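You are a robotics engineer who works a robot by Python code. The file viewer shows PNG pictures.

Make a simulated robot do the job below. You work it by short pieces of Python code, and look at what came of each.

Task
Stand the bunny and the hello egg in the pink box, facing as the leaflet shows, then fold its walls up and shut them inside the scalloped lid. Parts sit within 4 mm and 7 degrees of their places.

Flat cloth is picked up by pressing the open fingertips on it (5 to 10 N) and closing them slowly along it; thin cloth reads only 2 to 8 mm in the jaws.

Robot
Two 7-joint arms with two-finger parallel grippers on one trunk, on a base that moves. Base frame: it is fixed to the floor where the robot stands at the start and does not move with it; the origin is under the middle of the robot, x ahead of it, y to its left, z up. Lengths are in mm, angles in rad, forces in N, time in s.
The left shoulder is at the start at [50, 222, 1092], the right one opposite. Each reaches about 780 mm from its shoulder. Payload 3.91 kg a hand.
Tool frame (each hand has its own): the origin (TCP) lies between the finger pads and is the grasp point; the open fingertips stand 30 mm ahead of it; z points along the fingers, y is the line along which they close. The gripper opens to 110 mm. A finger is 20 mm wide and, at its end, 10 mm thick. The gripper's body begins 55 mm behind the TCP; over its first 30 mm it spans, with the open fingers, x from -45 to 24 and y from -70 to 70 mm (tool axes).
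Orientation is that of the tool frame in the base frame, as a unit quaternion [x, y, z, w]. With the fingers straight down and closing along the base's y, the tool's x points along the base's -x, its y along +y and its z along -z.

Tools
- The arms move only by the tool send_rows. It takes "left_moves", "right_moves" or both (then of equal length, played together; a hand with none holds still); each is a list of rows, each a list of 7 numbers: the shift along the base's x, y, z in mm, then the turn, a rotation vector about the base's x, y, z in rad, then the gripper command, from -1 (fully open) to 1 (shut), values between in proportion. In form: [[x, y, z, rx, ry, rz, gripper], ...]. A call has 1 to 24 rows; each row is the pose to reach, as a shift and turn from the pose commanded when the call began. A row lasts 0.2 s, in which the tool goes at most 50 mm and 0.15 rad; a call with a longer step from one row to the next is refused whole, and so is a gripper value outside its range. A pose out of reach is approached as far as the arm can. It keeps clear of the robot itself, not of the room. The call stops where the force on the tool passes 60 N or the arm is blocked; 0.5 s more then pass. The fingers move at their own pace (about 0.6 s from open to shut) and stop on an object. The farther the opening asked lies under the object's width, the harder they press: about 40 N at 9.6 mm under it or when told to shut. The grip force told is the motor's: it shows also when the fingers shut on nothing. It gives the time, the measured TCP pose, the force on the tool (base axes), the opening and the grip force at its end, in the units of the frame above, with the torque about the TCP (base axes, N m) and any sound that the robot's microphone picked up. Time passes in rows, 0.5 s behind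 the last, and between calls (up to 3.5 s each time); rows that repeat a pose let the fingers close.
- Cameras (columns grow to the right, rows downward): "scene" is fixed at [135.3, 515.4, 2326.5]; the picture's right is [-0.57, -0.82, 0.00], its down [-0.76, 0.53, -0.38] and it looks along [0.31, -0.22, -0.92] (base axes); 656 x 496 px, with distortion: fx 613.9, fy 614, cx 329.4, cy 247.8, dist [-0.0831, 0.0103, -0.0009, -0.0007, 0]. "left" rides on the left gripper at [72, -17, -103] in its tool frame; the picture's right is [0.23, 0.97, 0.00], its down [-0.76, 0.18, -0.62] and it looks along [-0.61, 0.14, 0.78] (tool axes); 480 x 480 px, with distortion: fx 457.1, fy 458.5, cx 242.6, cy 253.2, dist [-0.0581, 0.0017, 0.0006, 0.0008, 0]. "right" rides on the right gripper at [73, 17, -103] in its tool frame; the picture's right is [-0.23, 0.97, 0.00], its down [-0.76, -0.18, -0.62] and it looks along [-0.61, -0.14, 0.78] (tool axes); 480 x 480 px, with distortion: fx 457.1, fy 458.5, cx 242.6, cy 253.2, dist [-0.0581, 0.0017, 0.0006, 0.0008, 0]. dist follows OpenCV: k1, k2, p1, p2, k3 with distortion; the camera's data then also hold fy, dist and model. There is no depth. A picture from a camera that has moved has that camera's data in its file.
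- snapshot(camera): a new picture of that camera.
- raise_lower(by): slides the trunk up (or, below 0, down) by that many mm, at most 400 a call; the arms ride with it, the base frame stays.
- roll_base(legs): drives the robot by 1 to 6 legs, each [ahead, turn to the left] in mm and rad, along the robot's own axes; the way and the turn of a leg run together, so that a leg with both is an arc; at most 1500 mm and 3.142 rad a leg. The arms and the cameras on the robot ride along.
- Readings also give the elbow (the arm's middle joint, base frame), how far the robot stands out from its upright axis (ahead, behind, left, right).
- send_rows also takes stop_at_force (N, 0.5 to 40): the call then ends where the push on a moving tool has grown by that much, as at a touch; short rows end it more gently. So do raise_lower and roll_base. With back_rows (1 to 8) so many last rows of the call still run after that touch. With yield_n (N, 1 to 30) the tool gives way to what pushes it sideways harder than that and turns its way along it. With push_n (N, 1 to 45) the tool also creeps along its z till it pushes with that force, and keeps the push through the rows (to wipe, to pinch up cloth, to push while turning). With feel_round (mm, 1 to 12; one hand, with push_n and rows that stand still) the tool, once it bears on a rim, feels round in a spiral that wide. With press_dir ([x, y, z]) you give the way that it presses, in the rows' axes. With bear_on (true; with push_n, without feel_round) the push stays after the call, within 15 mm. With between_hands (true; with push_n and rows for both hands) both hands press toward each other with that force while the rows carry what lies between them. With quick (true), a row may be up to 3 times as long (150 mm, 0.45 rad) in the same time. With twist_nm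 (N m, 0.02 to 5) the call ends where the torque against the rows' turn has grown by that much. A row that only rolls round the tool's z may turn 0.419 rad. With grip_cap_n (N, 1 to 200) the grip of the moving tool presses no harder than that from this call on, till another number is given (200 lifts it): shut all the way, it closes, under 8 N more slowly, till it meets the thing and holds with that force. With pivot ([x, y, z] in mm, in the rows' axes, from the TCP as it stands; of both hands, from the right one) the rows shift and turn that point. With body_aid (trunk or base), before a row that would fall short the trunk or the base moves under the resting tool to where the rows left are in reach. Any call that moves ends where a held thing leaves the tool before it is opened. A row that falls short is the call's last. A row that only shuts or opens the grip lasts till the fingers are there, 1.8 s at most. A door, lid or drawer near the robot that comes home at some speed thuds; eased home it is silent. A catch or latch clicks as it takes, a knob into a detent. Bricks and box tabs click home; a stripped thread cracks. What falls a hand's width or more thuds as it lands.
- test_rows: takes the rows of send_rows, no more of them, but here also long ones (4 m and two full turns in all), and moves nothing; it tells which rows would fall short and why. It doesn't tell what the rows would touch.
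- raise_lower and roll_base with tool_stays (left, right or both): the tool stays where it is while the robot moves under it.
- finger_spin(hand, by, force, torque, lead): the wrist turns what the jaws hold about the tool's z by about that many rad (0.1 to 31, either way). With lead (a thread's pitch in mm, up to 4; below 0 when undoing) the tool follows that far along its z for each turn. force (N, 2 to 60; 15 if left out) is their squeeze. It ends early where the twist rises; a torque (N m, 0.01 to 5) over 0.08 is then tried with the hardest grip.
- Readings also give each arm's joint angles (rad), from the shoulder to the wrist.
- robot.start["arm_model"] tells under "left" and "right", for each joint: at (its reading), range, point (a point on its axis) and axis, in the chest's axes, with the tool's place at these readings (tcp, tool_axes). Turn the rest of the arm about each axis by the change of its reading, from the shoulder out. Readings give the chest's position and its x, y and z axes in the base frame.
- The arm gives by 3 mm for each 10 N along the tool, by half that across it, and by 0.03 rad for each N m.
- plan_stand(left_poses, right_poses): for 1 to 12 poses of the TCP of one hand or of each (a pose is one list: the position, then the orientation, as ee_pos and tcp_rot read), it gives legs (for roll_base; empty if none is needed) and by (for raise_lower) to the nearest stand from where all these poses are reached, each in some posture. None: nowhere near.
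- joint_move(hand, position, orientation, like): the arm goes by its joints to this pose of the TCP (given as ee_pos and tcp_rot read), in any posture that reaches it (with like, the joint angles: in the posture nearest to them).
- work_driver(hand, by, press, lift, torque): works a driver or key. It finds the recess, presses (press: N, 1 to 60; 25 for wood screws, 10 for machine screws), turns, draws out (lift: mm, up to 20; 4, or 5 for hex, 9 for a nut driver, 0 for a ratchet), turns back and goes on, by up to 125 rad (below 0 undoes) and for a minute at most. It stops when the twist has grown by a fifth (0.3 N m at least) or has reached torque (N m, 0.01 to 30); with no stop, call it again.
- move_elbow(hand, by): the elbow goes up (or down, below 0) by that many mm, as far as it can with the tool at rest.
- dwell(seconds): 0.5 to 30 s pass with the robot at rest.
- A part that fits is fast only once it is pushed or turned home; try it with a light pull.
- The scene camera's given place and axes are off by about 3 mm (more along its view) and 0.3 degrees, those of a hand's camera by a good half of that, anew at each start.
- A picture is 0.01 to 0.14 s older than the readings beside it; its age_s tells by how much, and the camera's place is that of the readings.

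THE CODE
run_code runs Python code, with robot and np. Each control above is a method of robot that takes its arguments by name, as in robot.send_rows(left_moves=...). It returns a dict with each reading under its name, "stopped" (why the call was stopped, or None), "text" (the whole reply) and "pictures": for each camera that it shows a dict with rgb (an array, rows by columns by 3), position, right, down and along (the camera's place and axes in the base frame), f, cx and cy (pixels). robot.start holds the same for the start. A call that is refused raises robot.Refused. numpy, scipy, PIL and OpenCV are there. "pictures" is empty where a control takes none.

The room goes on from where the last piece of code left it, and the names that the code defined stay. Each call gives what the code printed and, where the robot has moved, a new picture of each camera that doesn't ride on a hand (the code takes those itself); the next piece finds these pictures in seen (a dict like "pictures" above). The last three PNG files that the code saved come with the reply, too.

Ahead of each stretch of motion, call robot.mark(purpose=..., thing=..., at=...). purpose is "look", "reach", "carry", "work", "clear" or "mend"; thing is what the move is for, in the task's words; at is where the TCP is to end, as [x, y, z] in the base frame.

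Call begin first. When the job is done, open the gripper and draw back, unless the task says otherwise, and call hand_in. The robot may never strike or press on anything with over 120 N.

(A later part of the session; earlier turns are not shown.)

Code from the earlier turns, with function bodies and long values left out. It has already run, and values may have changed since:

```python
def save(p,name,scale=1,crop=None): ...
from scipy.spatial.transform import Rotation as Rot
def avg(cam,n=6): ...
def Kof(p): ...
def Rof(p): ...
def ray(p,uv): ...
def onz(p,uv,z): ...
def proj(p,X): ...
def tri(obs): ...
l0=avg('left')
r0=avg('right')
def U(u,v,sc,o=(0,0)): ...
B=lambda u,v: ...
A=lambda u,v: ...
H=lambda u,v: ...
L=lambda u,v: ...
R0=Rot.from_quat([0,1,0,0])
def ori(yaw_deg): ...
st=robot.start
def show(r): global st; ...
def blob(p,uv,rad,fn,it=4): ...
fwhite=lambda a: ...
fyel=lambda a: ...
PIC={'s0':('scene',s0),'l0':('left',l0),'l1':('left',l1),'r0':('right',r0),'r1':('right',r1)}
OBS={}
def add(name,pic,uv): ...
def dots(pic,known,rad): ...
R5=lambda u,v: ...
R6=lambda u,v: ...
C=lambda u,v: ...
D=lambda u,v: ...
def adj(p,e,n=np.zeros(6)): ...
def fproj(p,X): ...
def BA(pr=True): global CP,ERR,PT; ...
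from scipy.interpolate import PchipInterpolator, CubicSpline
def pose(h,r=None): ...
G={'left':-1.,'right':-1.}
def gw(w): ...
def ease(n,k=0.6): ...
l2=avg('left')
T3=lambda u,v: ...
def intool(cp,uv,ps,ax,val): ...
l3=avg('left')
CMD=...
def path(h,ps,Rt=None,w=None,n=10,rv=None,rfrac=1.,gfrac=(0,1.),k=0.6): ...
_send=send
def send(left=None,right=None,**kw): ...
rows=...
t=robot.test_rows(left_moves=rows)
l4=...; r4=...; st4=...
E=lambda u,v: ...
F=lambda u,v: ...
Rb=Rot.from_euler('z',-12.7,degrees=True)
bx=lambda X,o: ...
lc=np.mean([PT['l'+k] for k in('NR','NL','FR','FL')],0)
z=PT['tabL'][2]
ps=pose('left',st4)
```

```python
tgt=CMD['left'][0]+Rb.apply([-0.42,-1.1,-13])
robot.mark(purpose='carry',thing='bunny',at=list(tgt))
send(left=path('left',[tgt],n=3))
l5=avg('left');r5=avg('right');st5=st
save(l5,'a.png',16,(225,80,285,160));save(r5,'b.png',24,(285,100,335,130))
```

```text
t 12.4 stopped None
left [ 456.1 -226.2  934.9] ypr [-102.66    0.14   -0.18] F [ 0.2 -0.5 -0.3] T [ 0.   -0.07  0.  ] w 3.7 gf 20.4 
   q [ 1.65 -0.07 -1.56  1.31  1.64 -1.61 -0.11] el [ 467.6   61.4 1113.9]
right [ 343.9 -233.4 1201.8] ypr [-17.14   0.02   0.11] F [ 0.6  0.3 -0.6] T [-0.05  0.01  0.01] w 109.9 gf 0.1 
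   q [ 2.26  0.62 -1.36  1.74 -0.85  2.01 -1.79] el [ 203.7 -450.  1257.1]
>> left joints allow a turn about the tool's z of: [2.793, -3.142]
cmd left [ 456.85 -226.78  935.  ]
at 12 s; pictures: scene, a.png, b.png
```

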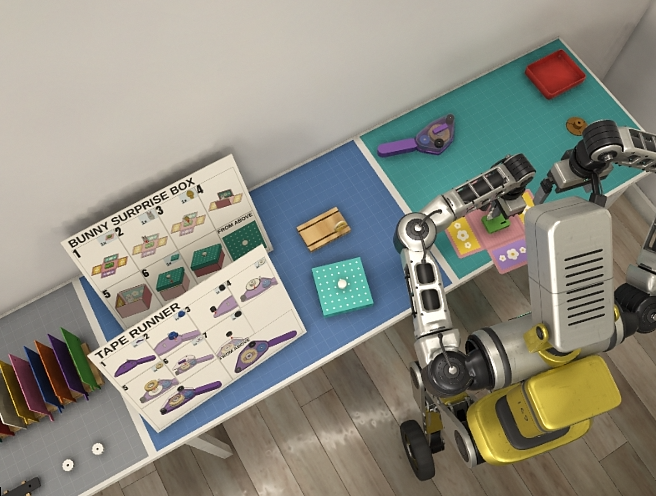

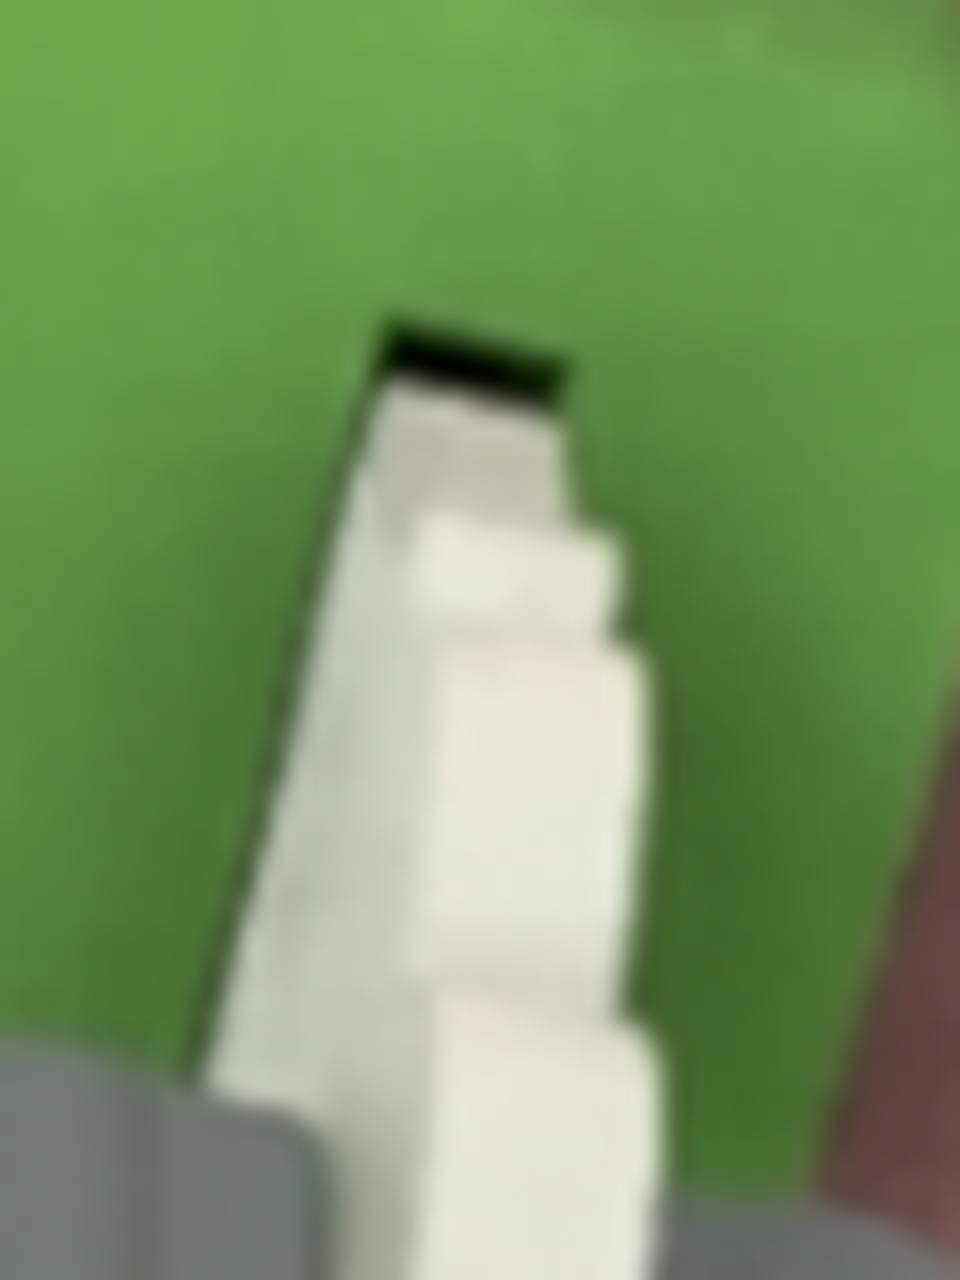

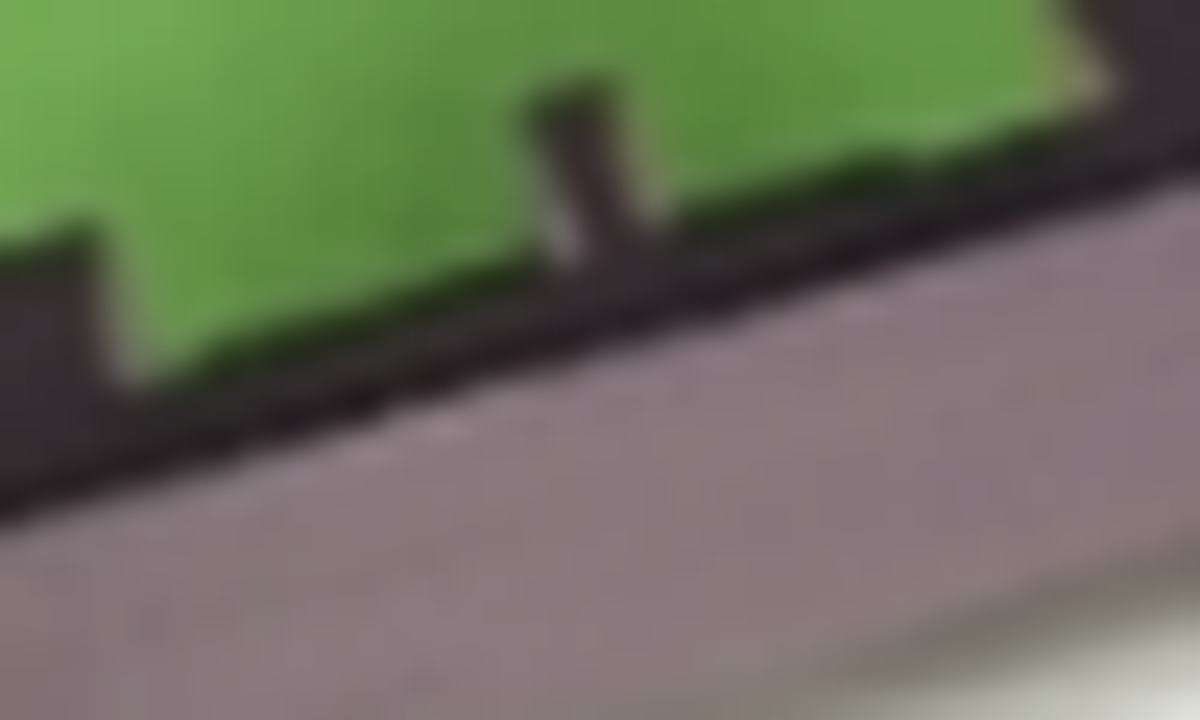

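```python
tgt=CMD['left'][0]+Rb.apply([0.1,0,-18])
robot.mark(purpose='carry',thing='bunny',at=list(tgt+[0,0,2]))
send(left=path('left',[tgt],n=8,k=0),stop_at_force=7)
l6=avg('left');save(l6,'l.png',3);save(l6,'a.png',16,(225,80,285,160))
```

```text
t 14.7 stopped stopped in row 8 (left hand): the force on the tool changed by as much as was asked; the commanded pose now lies on the row's line, as far along as the tool got
left [ 456.4 -226.6  920.4] ypr [-102.66    0.14   -0.18] F [0.3 0.2 1.5] T [ 0.05  0.01 -0.01] w 3.7 gf 20.8 
   q [ 1.62 -0.07 -1.57  1.32  1.62 -1.59 -0.11] el [ 468.    61.8 1107.1]
right [ 343.8 -233.5 1201.8] ypr [-17.25   0.02   0.11] F [ 0.1 -0.1  0. ] T [-0.01 -0.02  0.03] w 109.9 gf 0.0 
   q [ 2.26  0.62 -1.36  1.74 -0.85  2.01 -1.79] el [ 203.1 -446.8 1254.7]
>> left joints allow a turn about the tool's z of: [2.793, -3.142]
>> stopped in row 8 (left hand): the force on the tool changed by as much as was asked; the commanded pose now lies on the row's line, as far along as the tool got
cmd left [ 456.4 -226.6  920.4]
at 15 s; pictures: scene, l.png, a.png
```

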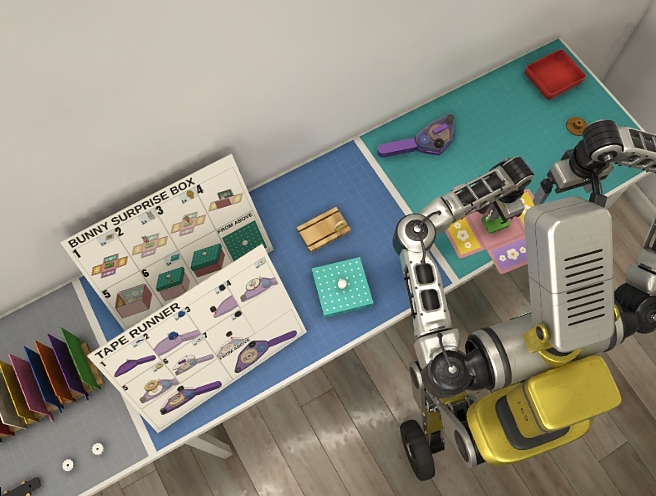

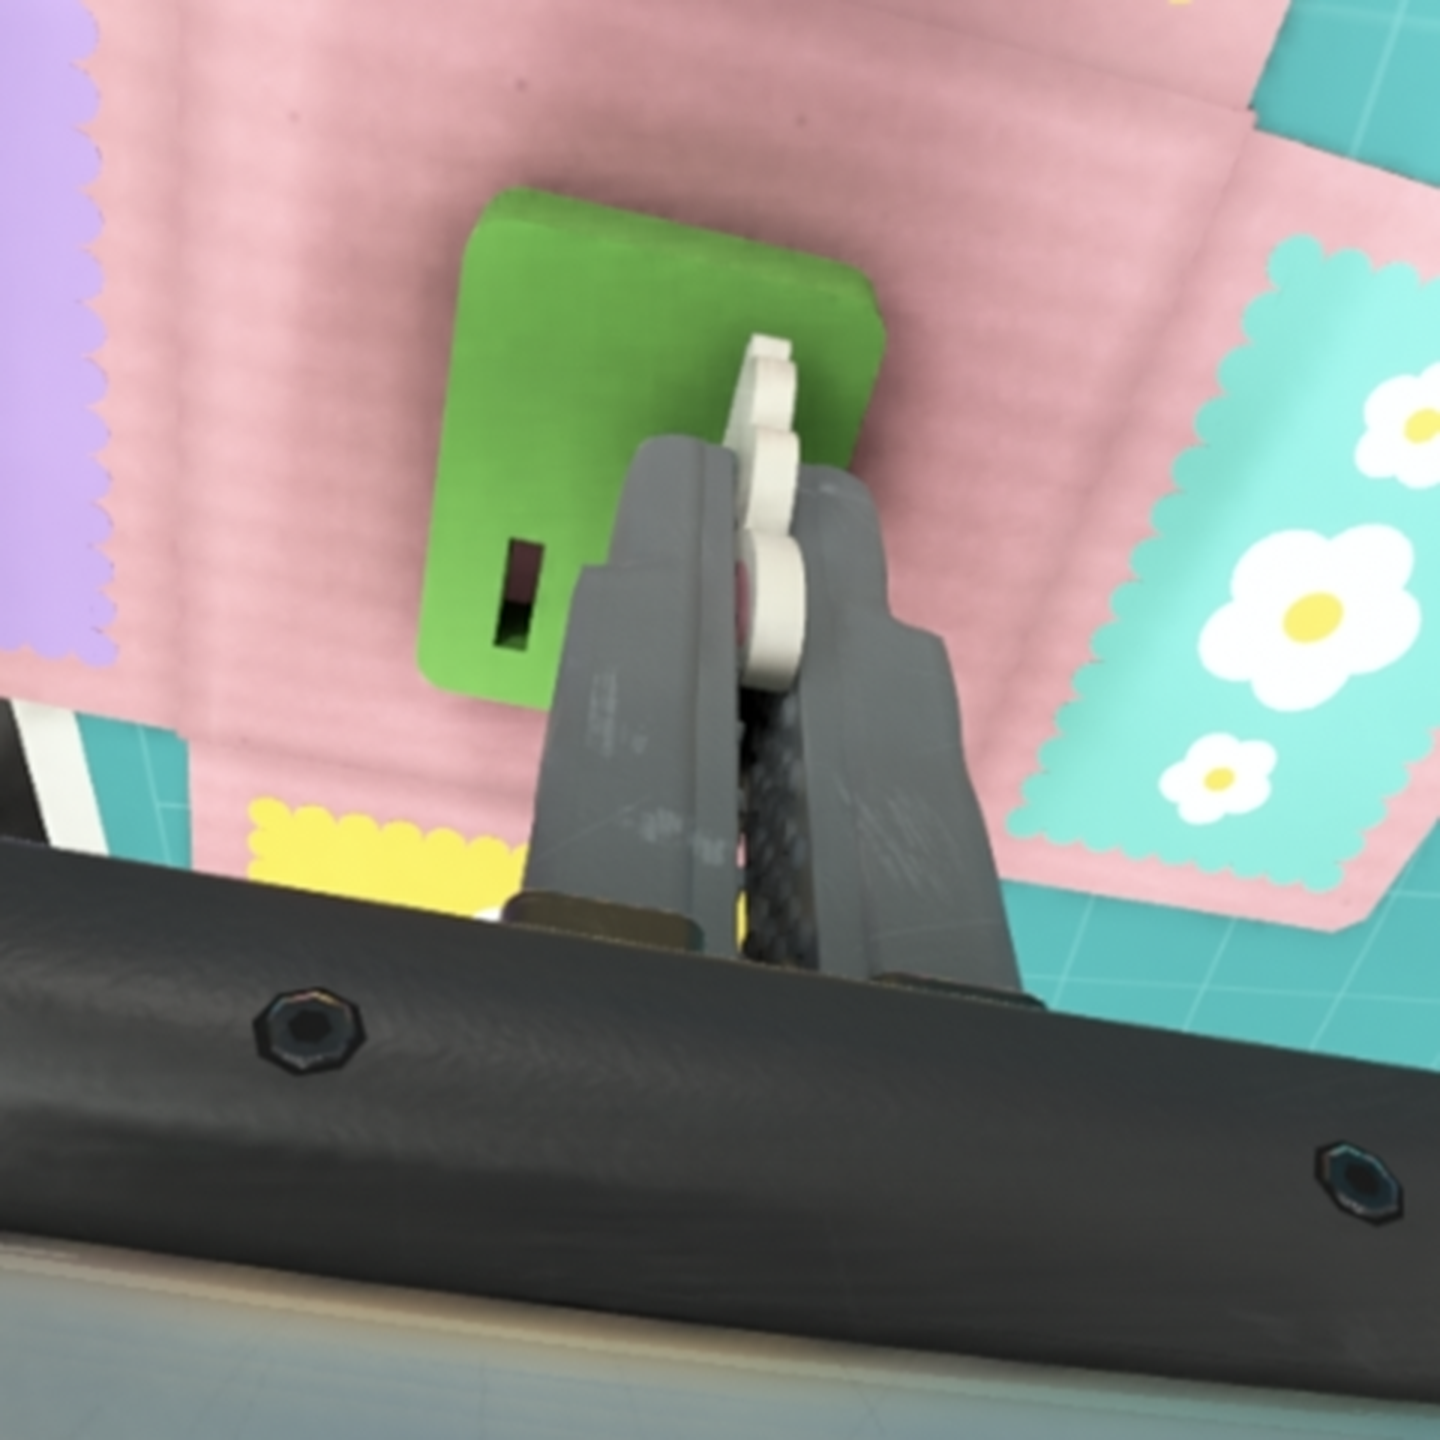

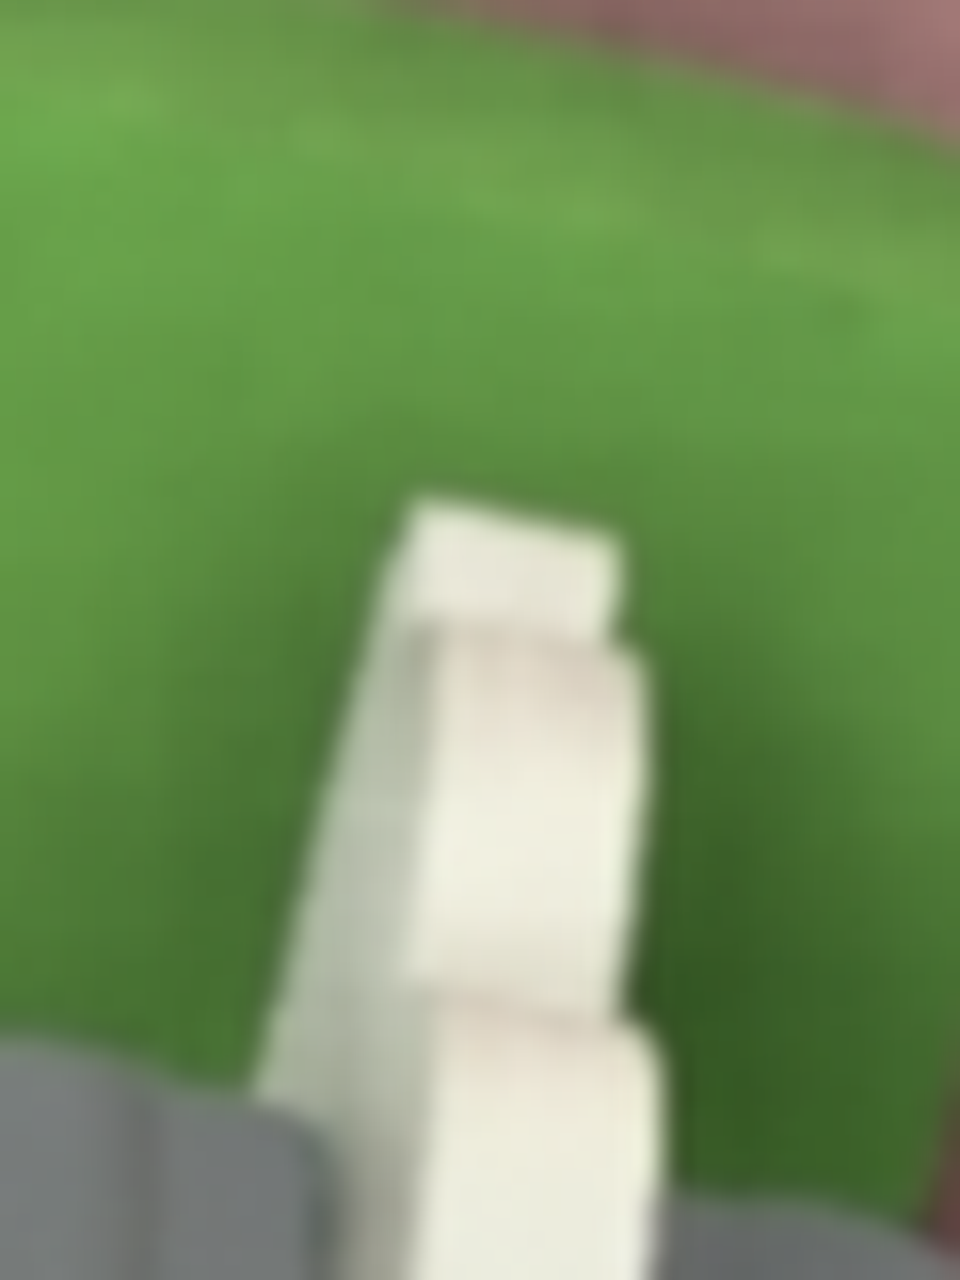

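```python
p=CMD['left'][0].copy()
robot.mark(purpose='clear',thing='bunny',at=list(p+[0,0,62]))
rows=[[0,0,0,0,0,0,gw(20)]];G['left']=gw(20)
rows+=path('left',[p+[0,0,62]],n=4,w=28)
send(left=rows)
l7=avg('left');save(l7,'a.png',2)
robot.mark(purpose='reach',thing='hello egg',at=[659,114.8,968])
send(left=path('left',[[520,-120,992],[620,50,988],[659,114.8,968]],ori(-94.8),n=12,w=30))
l8=avg('left');st8=st;r8=avg('right');save(l8,'l.png',3);save(r8,'r.png',5,(140,0,450,230))
```

```text
t 16.4 stopped None
left [ 455.7 -226.3  982.5] ypr [-102.66   -0.2    -0.3 ] F [0.8 0.1 1.1] T [ 0.01  0.   -0.01] w 26.5 gf 0.0 
   q [ 1.71 -0.07 -1.48  1.29  1.69 -1.69 -0.12] el [ 464.1   60.6 1136.7]
right [ 343.9 -233.4 1201.8] ypr [-17.14   0.     0.  ] F [-0.8 -0.4 -0.3] T [ 0.01 -0.02  0.05] w 109.9 gf 0.1 
   q [ 2.26  0.62 -1.36  1.74 -0.85  2.01 -1.79] el [ 206.4 -445.8 1258.5]
>> left joints allow a turn about the tool's z of: [2.793, -3.142]
cmd left [ 456.4 -226.6  982.4]
t 19.2 stopped None
left [658.8 117.3 968.7] ypr [-94.78  -0.25  -0.07] F [ 0.2  0.1 -0.2] T [ 0.03 -0.01 -0.01] w 29.6 gf 0.0 
   q [ 1.65  0.84 -1.48  1.41  1.6  -1.73 -0.78] el [ 459.7  323.1 1112.1]
right [ 343.9 -233.4 1201.8] ypr [-17.25   0.02   0.11] F [ 1.1  1.1 -1. ] T [0.02 0.01 0.02] w 109.9 gf 0.1 
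   q [ 2.26  0.63 -1.37  1.75 -0.85  2.01 -1.79] el [ 205.  -449.4 1254.1]
>> left joints allow a turn about the tool's z of: [2.094, -3.665]
cmd left [659.  114.8 968. ]
at 19 s; pictures: scene, a.png, l.png, r.png
```

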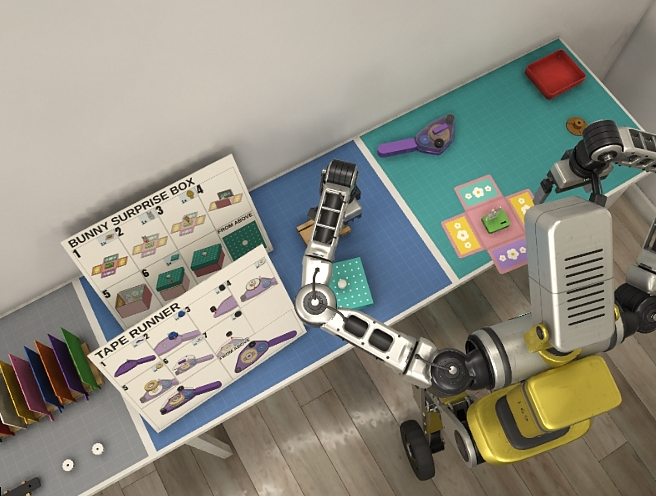

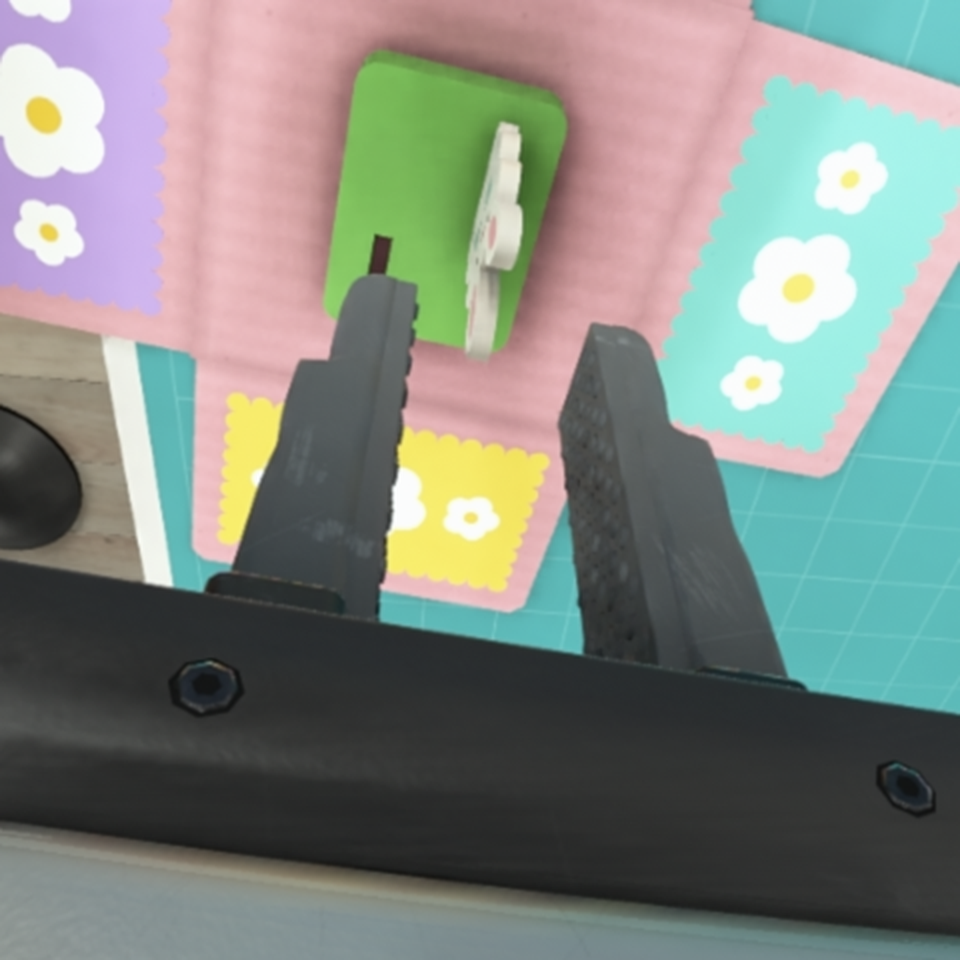

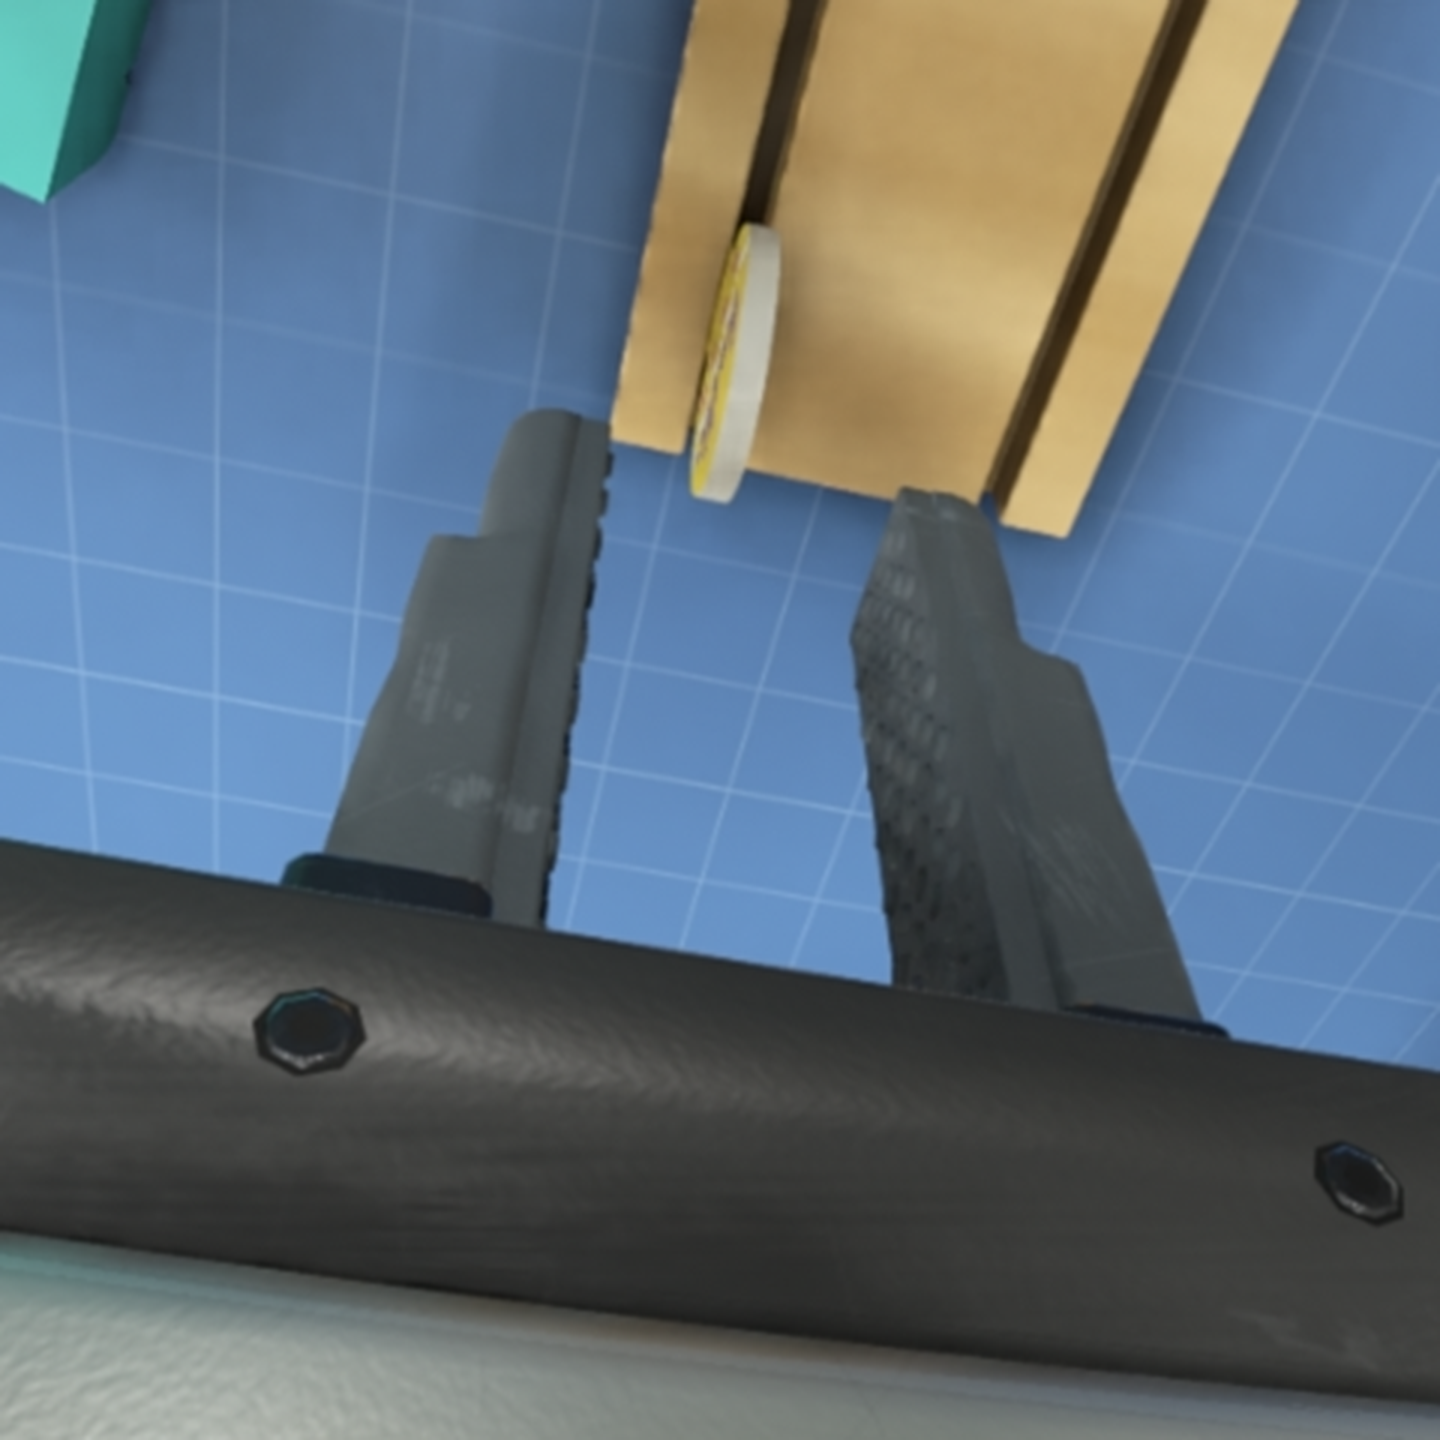

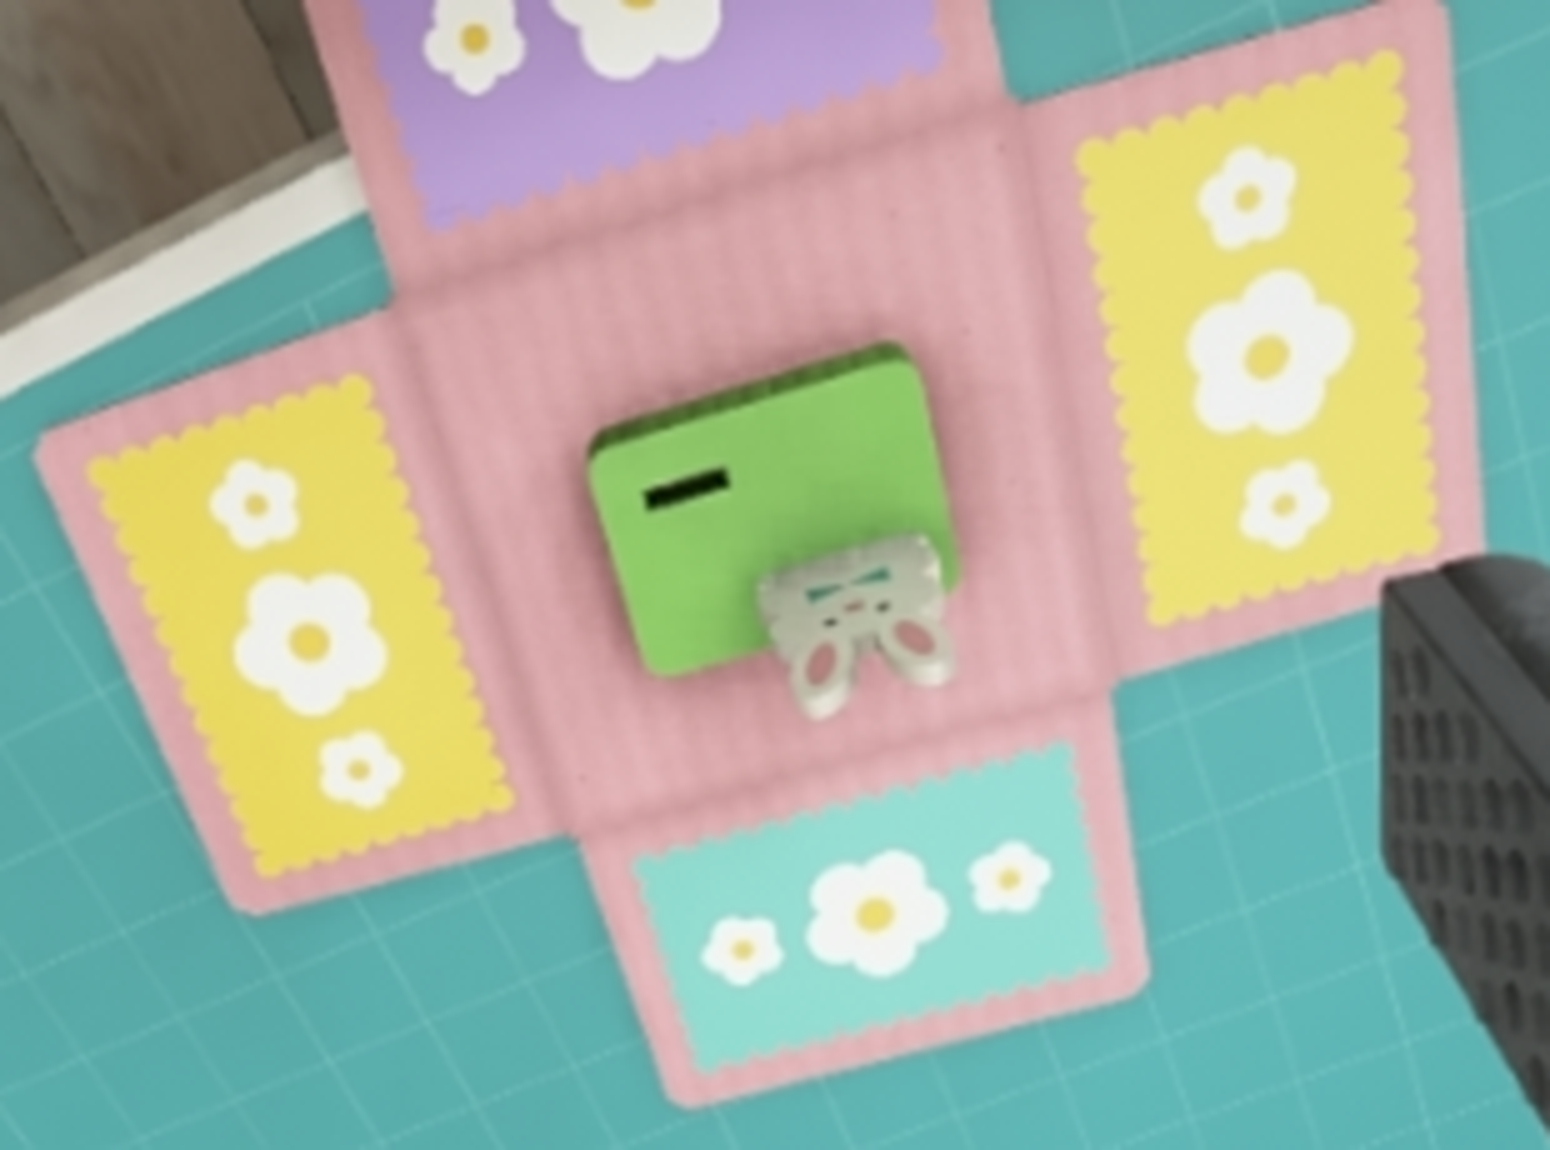

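```python
MNT={}
for h,p,s_ in(('left',l0,robot.start),('right',r0,robot.start)):
    ps=pose(h,s_);MNT[h]=(ps[1].inv().apply(p['position']-ps[0]),ps[1].inv()*Rot.from_matrix(Rof(p)))
def tcp(h,p):
    R=Rot.from_matrix(Rof(p))*MNT[h][1].inv();return p['position']-R.apply(MNT[h][0]),R
def pt(h,p):
    a,R=tcp(h,p);print(h,a,(R*R0.inv()).as_euler('ZYX',degrees=True))
for p in(l2,l3,l4,l5,l6,l7,l8):pt('left',p)
l8=avg('left');pt('left',l8)
PIC['l8']=('left',l8);PIC['l7']=('left',l7);PIC['l6']=('left',l6)
add('rackFR','l8',T3(1067,540));add('sl2','l8',T3(998,524));add('rackNR','l8',T3(610,440))
for k,uv,rad in[('ftl',H(850,179),8),('ftc',H(798,288),12),('ftr',H(753,383),7),('frf',H(471,517),6),('fpc',H(43,116),14),('fpr',H(48,232),8)]:
    c,a=blob(l7,uv,rad,fyel);add(k,'l7',c)
for k,uv,rad in[('ftc',T3(1313,617),15),('ftr',T3(1219,779),8)]:
    c,a=blob(l6,uv,rad,fyel);add(k,'l6',c)
for k,uv in[('sNL',T3(510,537)),('sFL',T3(545,544)),('sNR',T3(493,646)),('sFR',T3(526,652))]: add(k,'l6',uv)
BA()
def onplane(p,uv,X0,n):
    o,d=ray(p,uv);return o+d*np.dot(X0-o,n)/np.dot(d,n)
Rr=Rot.from_euler('z',-4.8,degrees=True);nr=Rr.apply([1,0,0]);o=np.array([659,117.5,0]);rk=lambda X:Rr.inv().apply(X-o)
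zt=PT['rackFR'][2]
for uv in[T3(680,456),T3(790,0),T3(829,0),T3(741,220),T3(772,220)]:print('slot',rk(onz(CP['l8'],uv,zt)))
for uv in[T3(696,497),T3(730,503)]:print('top',rk(onz(CP['l8'],uv,905)))
for uv in[T3(748,222),T3(776,230)]:print('side',rk(onz(CP['l8'],uv,884)))
for uv in[D(348,363),D(421,364),D(494,365),D(566,366),D(350,290),D(526,292),D(528,617),D(674,480),D(286,410)]:print(rk(onplane(CP['l1'],uv,o-2*nr,nr)))
```

```text
left [713.36 180.8  985.23] [-94.88   0.1   -0.4 ]
left [712.74 180.39 923.95] [-94.73   0.07   0.16]
left [ 458.22 -224.6   949.55] [-102.59    0.31   -0.15]
left [ 458.29 -225.08  934.79] [-102.63    0.42   -0.21]
left [ 457.94 -224.61  921.01] [-102.61    0.41   -0.2 ]
left [ 457.32 -224.55  983.31] [-102.68   -0.12   -0.39]
left [659.78 118.17 968.79] [-94.84  -0.13  -0.16]
left [659.78 118.17 968.79] [-94.84  -0.13  -0.16]
rms 0.2785148473471989 max 2.2966924162878133
scene [-0.28 -1.    3.26] [0.16 0.07 0.31]
left [-1.45  0.33 -0.03] [ 0.03  0.11 -0.  ]
right [ 0.16 -0.38 -0.56] [-0.03  0.01  0.04]
d00 [462.11 174.88 884.2 ]
d06 [498.24 270.65 884.19]
d60 [557.67 138.72 884.2 ]
d66 [594.06 234.39 884.21]
fpc [ 349.44 -211.35  861.66]
fpl [ 356.19 -182.03  861.42]
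fpr [ 342.79 -240.62  861.66]
flc [ 465.57 -138.17  861.98]
fln [ 436.33 -131.52  861.96]
flf [ 494.92 -144.86  861.82]
ftc [ 538.52 -254.38  861.82]
ftl [ 545.11 -225.09  862.02]
ftr [ 531.82 -283.64  861.84]
frc [ 422.29 -327.33  862.06]
frf [ 451.69 -334.18  861.48]
frn [ 393.12 -320.68  861.88]
sNR [ 425.05 -252.28  873.94]
sNL [ 428.68 -236.22  873.93]
sFR [ 429.35 -253.24  873.94]
sFL [ 432.97 -237.15  873.93]
lNR [ 451.63 -238.84  873.94]
lNL [ 457.85 -210.97  873.95]
lFR [ 455.93 -239.77  873.94]
lFL [ 462.21 -212.01  873.95]
long [ 457.02 -225.42  873.94]
short [ 428.94 -244.71  873.94]
rackNR [642.54  94.27 873.77]
rackFR [718.41  87.58 873.83]
earR [709.36 169.85 922.12]
eyeR [710.92 174.16 904.31]
bow [710.42 178.77 891.2 ]
eggtop [657.49 117.88 918.25]
rackFL [728.83 207.08 873.21]
earL [710.68 187.58 923.49]
sl1 [702.11  88.89 873.88]
sl2 [706.59  88.59 873.63]
tabL [ 458.62 -209.96  889.97]
slot [ -3.2  -24.65 873.83]
slot [ -2.77  42.   873.83]
slot [  2.15  43.17 873.83]
slot [ -2.36  13.04 873.83]
slot [  1.91  14.03 873.83]
top [ -2.15 -14.85 905.  ]
top [  2.52 -14.69 905.  ]
side [ -2.18  16.02 884.  ]
side [  1.74  15.84 884.  ]
[ -2.    -9.79 884.46]
[ -2.    -3.01 884.49]
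[ -2.     3.79 884.52]
[ -2.    10.51 884.54]
[ -2.    -7.8  873.58]
[ -2.     8.97 873.56]
[ -2.     0.14 918.66]
[ -2.    16.97 900.49]
[ -2.   -16.6  891.32]
at 19 s; pictures: none, as the robot has not moved
```

```python
robot.mark(purpose='reach',thing='hello egg',at=[658.7,115.5,925])
rows=path('left',[[658.8,113.8,925]],ori(-94.8),16,n=4)
rows+=[rows[-1][:6]+[1.]]
send(left=rows,grip_cap_n=20)
l9=avg('left');st9=st;save(l9,'l.png',3);pt('left',l9)
```

```text
t 21.3 stopped None
left [659.2 114.1 925.5] ypr [-94.78  -0.17  -0.16] F [-1.5  0.1 -1.4] T [-0.02  0.07  0.02] w 3.0 gf 31.4 
   q [ 1.58  0.85 -1.51  1.44  1.57 -1.64 -0.77] el [ 461.5  322.8 1097.5]
right [ 343.7 -233.5 1201.8] ypr [-17.25  -0.11   0.02] F [ 0.   0.3 -0.2] T [-0.01  0.02  0.01] w 109.9 gf 0.1 
   q [ 2.26  0.63 -1.37  1.75 -0.85  2.01 -1.79] el [ 203.6 -446.6 1257.9]
>> left joints allow a turn about the tool's z of: [2.094, -3.665]
cmd left [658.8 113.8 925. ]
left [659.25 116.12 926.06] [-94.9   -0.22  -0.3 ]
at 21 s; pictures: scene, l.png
```

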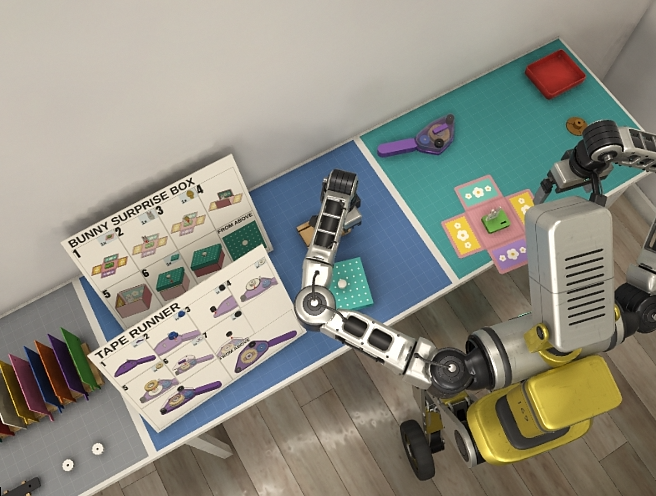

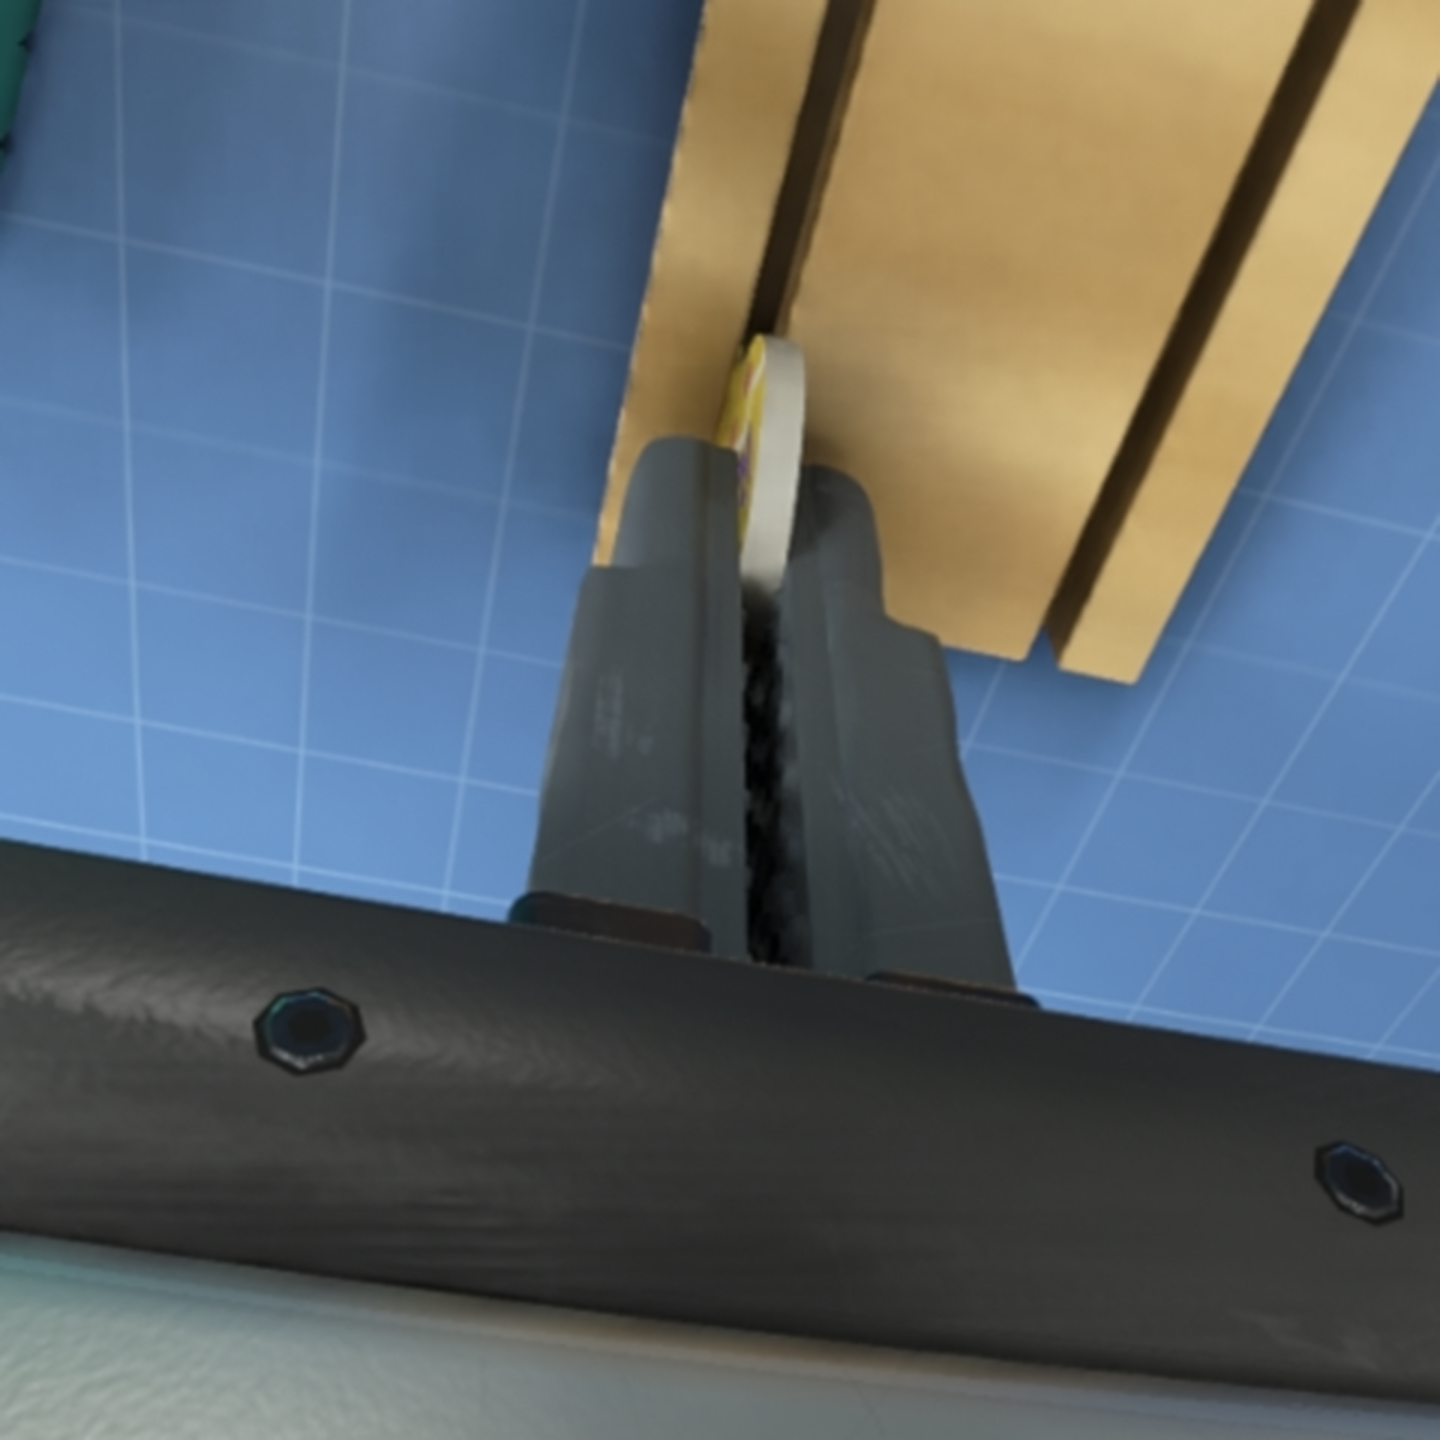

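```python
rows=path('left',[[658.8,113.8,950],[645,98,980],[500,-80,995],[432,-195,988],[426,-243,972],[428.2,-248.2,951]],ori(-102.8),n=18,rfrac=(0.15,0.9),k=0.85)
t=robot.test_rows(left_moves=rows);print(t['text'])
if 'every row' in t['text']:
    robot.mark(purpose='carry',thing='hello egg',at=[428.2,-248.2,951])
    send(left=rows)
    l10=avg('left');r10=avg('right');save(l10,'l.png',3);save(r10,'r.png',5,(140,0,450,230));save(l10,'a.png',16,(225,80,285,160));pt('left',l10)
```

```text
every row is in reach
t 25.3 stopped None
left [ 429.1 -248.4  949.6] ypr [-102.82   -0.07    0.09] F [-0.4 -0.7 -0.2] T [ 0.01  0.01 -0.02] w 2.9 gf 20.7 
   q [ 1.67 -0.15 -1.52  1.28  1.65 -1.63 -0.06] el [ 454.    37.3 1121.3]
right [ 343.9 -233.4 1201.8] ypr [-17.14  -0.11   0.02] F [ 0.2 -0.1  0. ] T [-0.05 -0.04  0.01] w 109.9 gf 0.0 
   q [ 2.26  0.62 -1.36  1.74 -0.85  2.01 -1.79] el [ 201.4 -445.7 1255.4]
>> left joints allow a turn about the tool's z of: [2.793, -3.142]
cmd left [ 428.2 -248.2  951. ]
left [ 430.05 -247.58  949.69] [-102.76    0.06   -0.06]
at 25 s; pictures: scene, l.png, r.png, a.png
```

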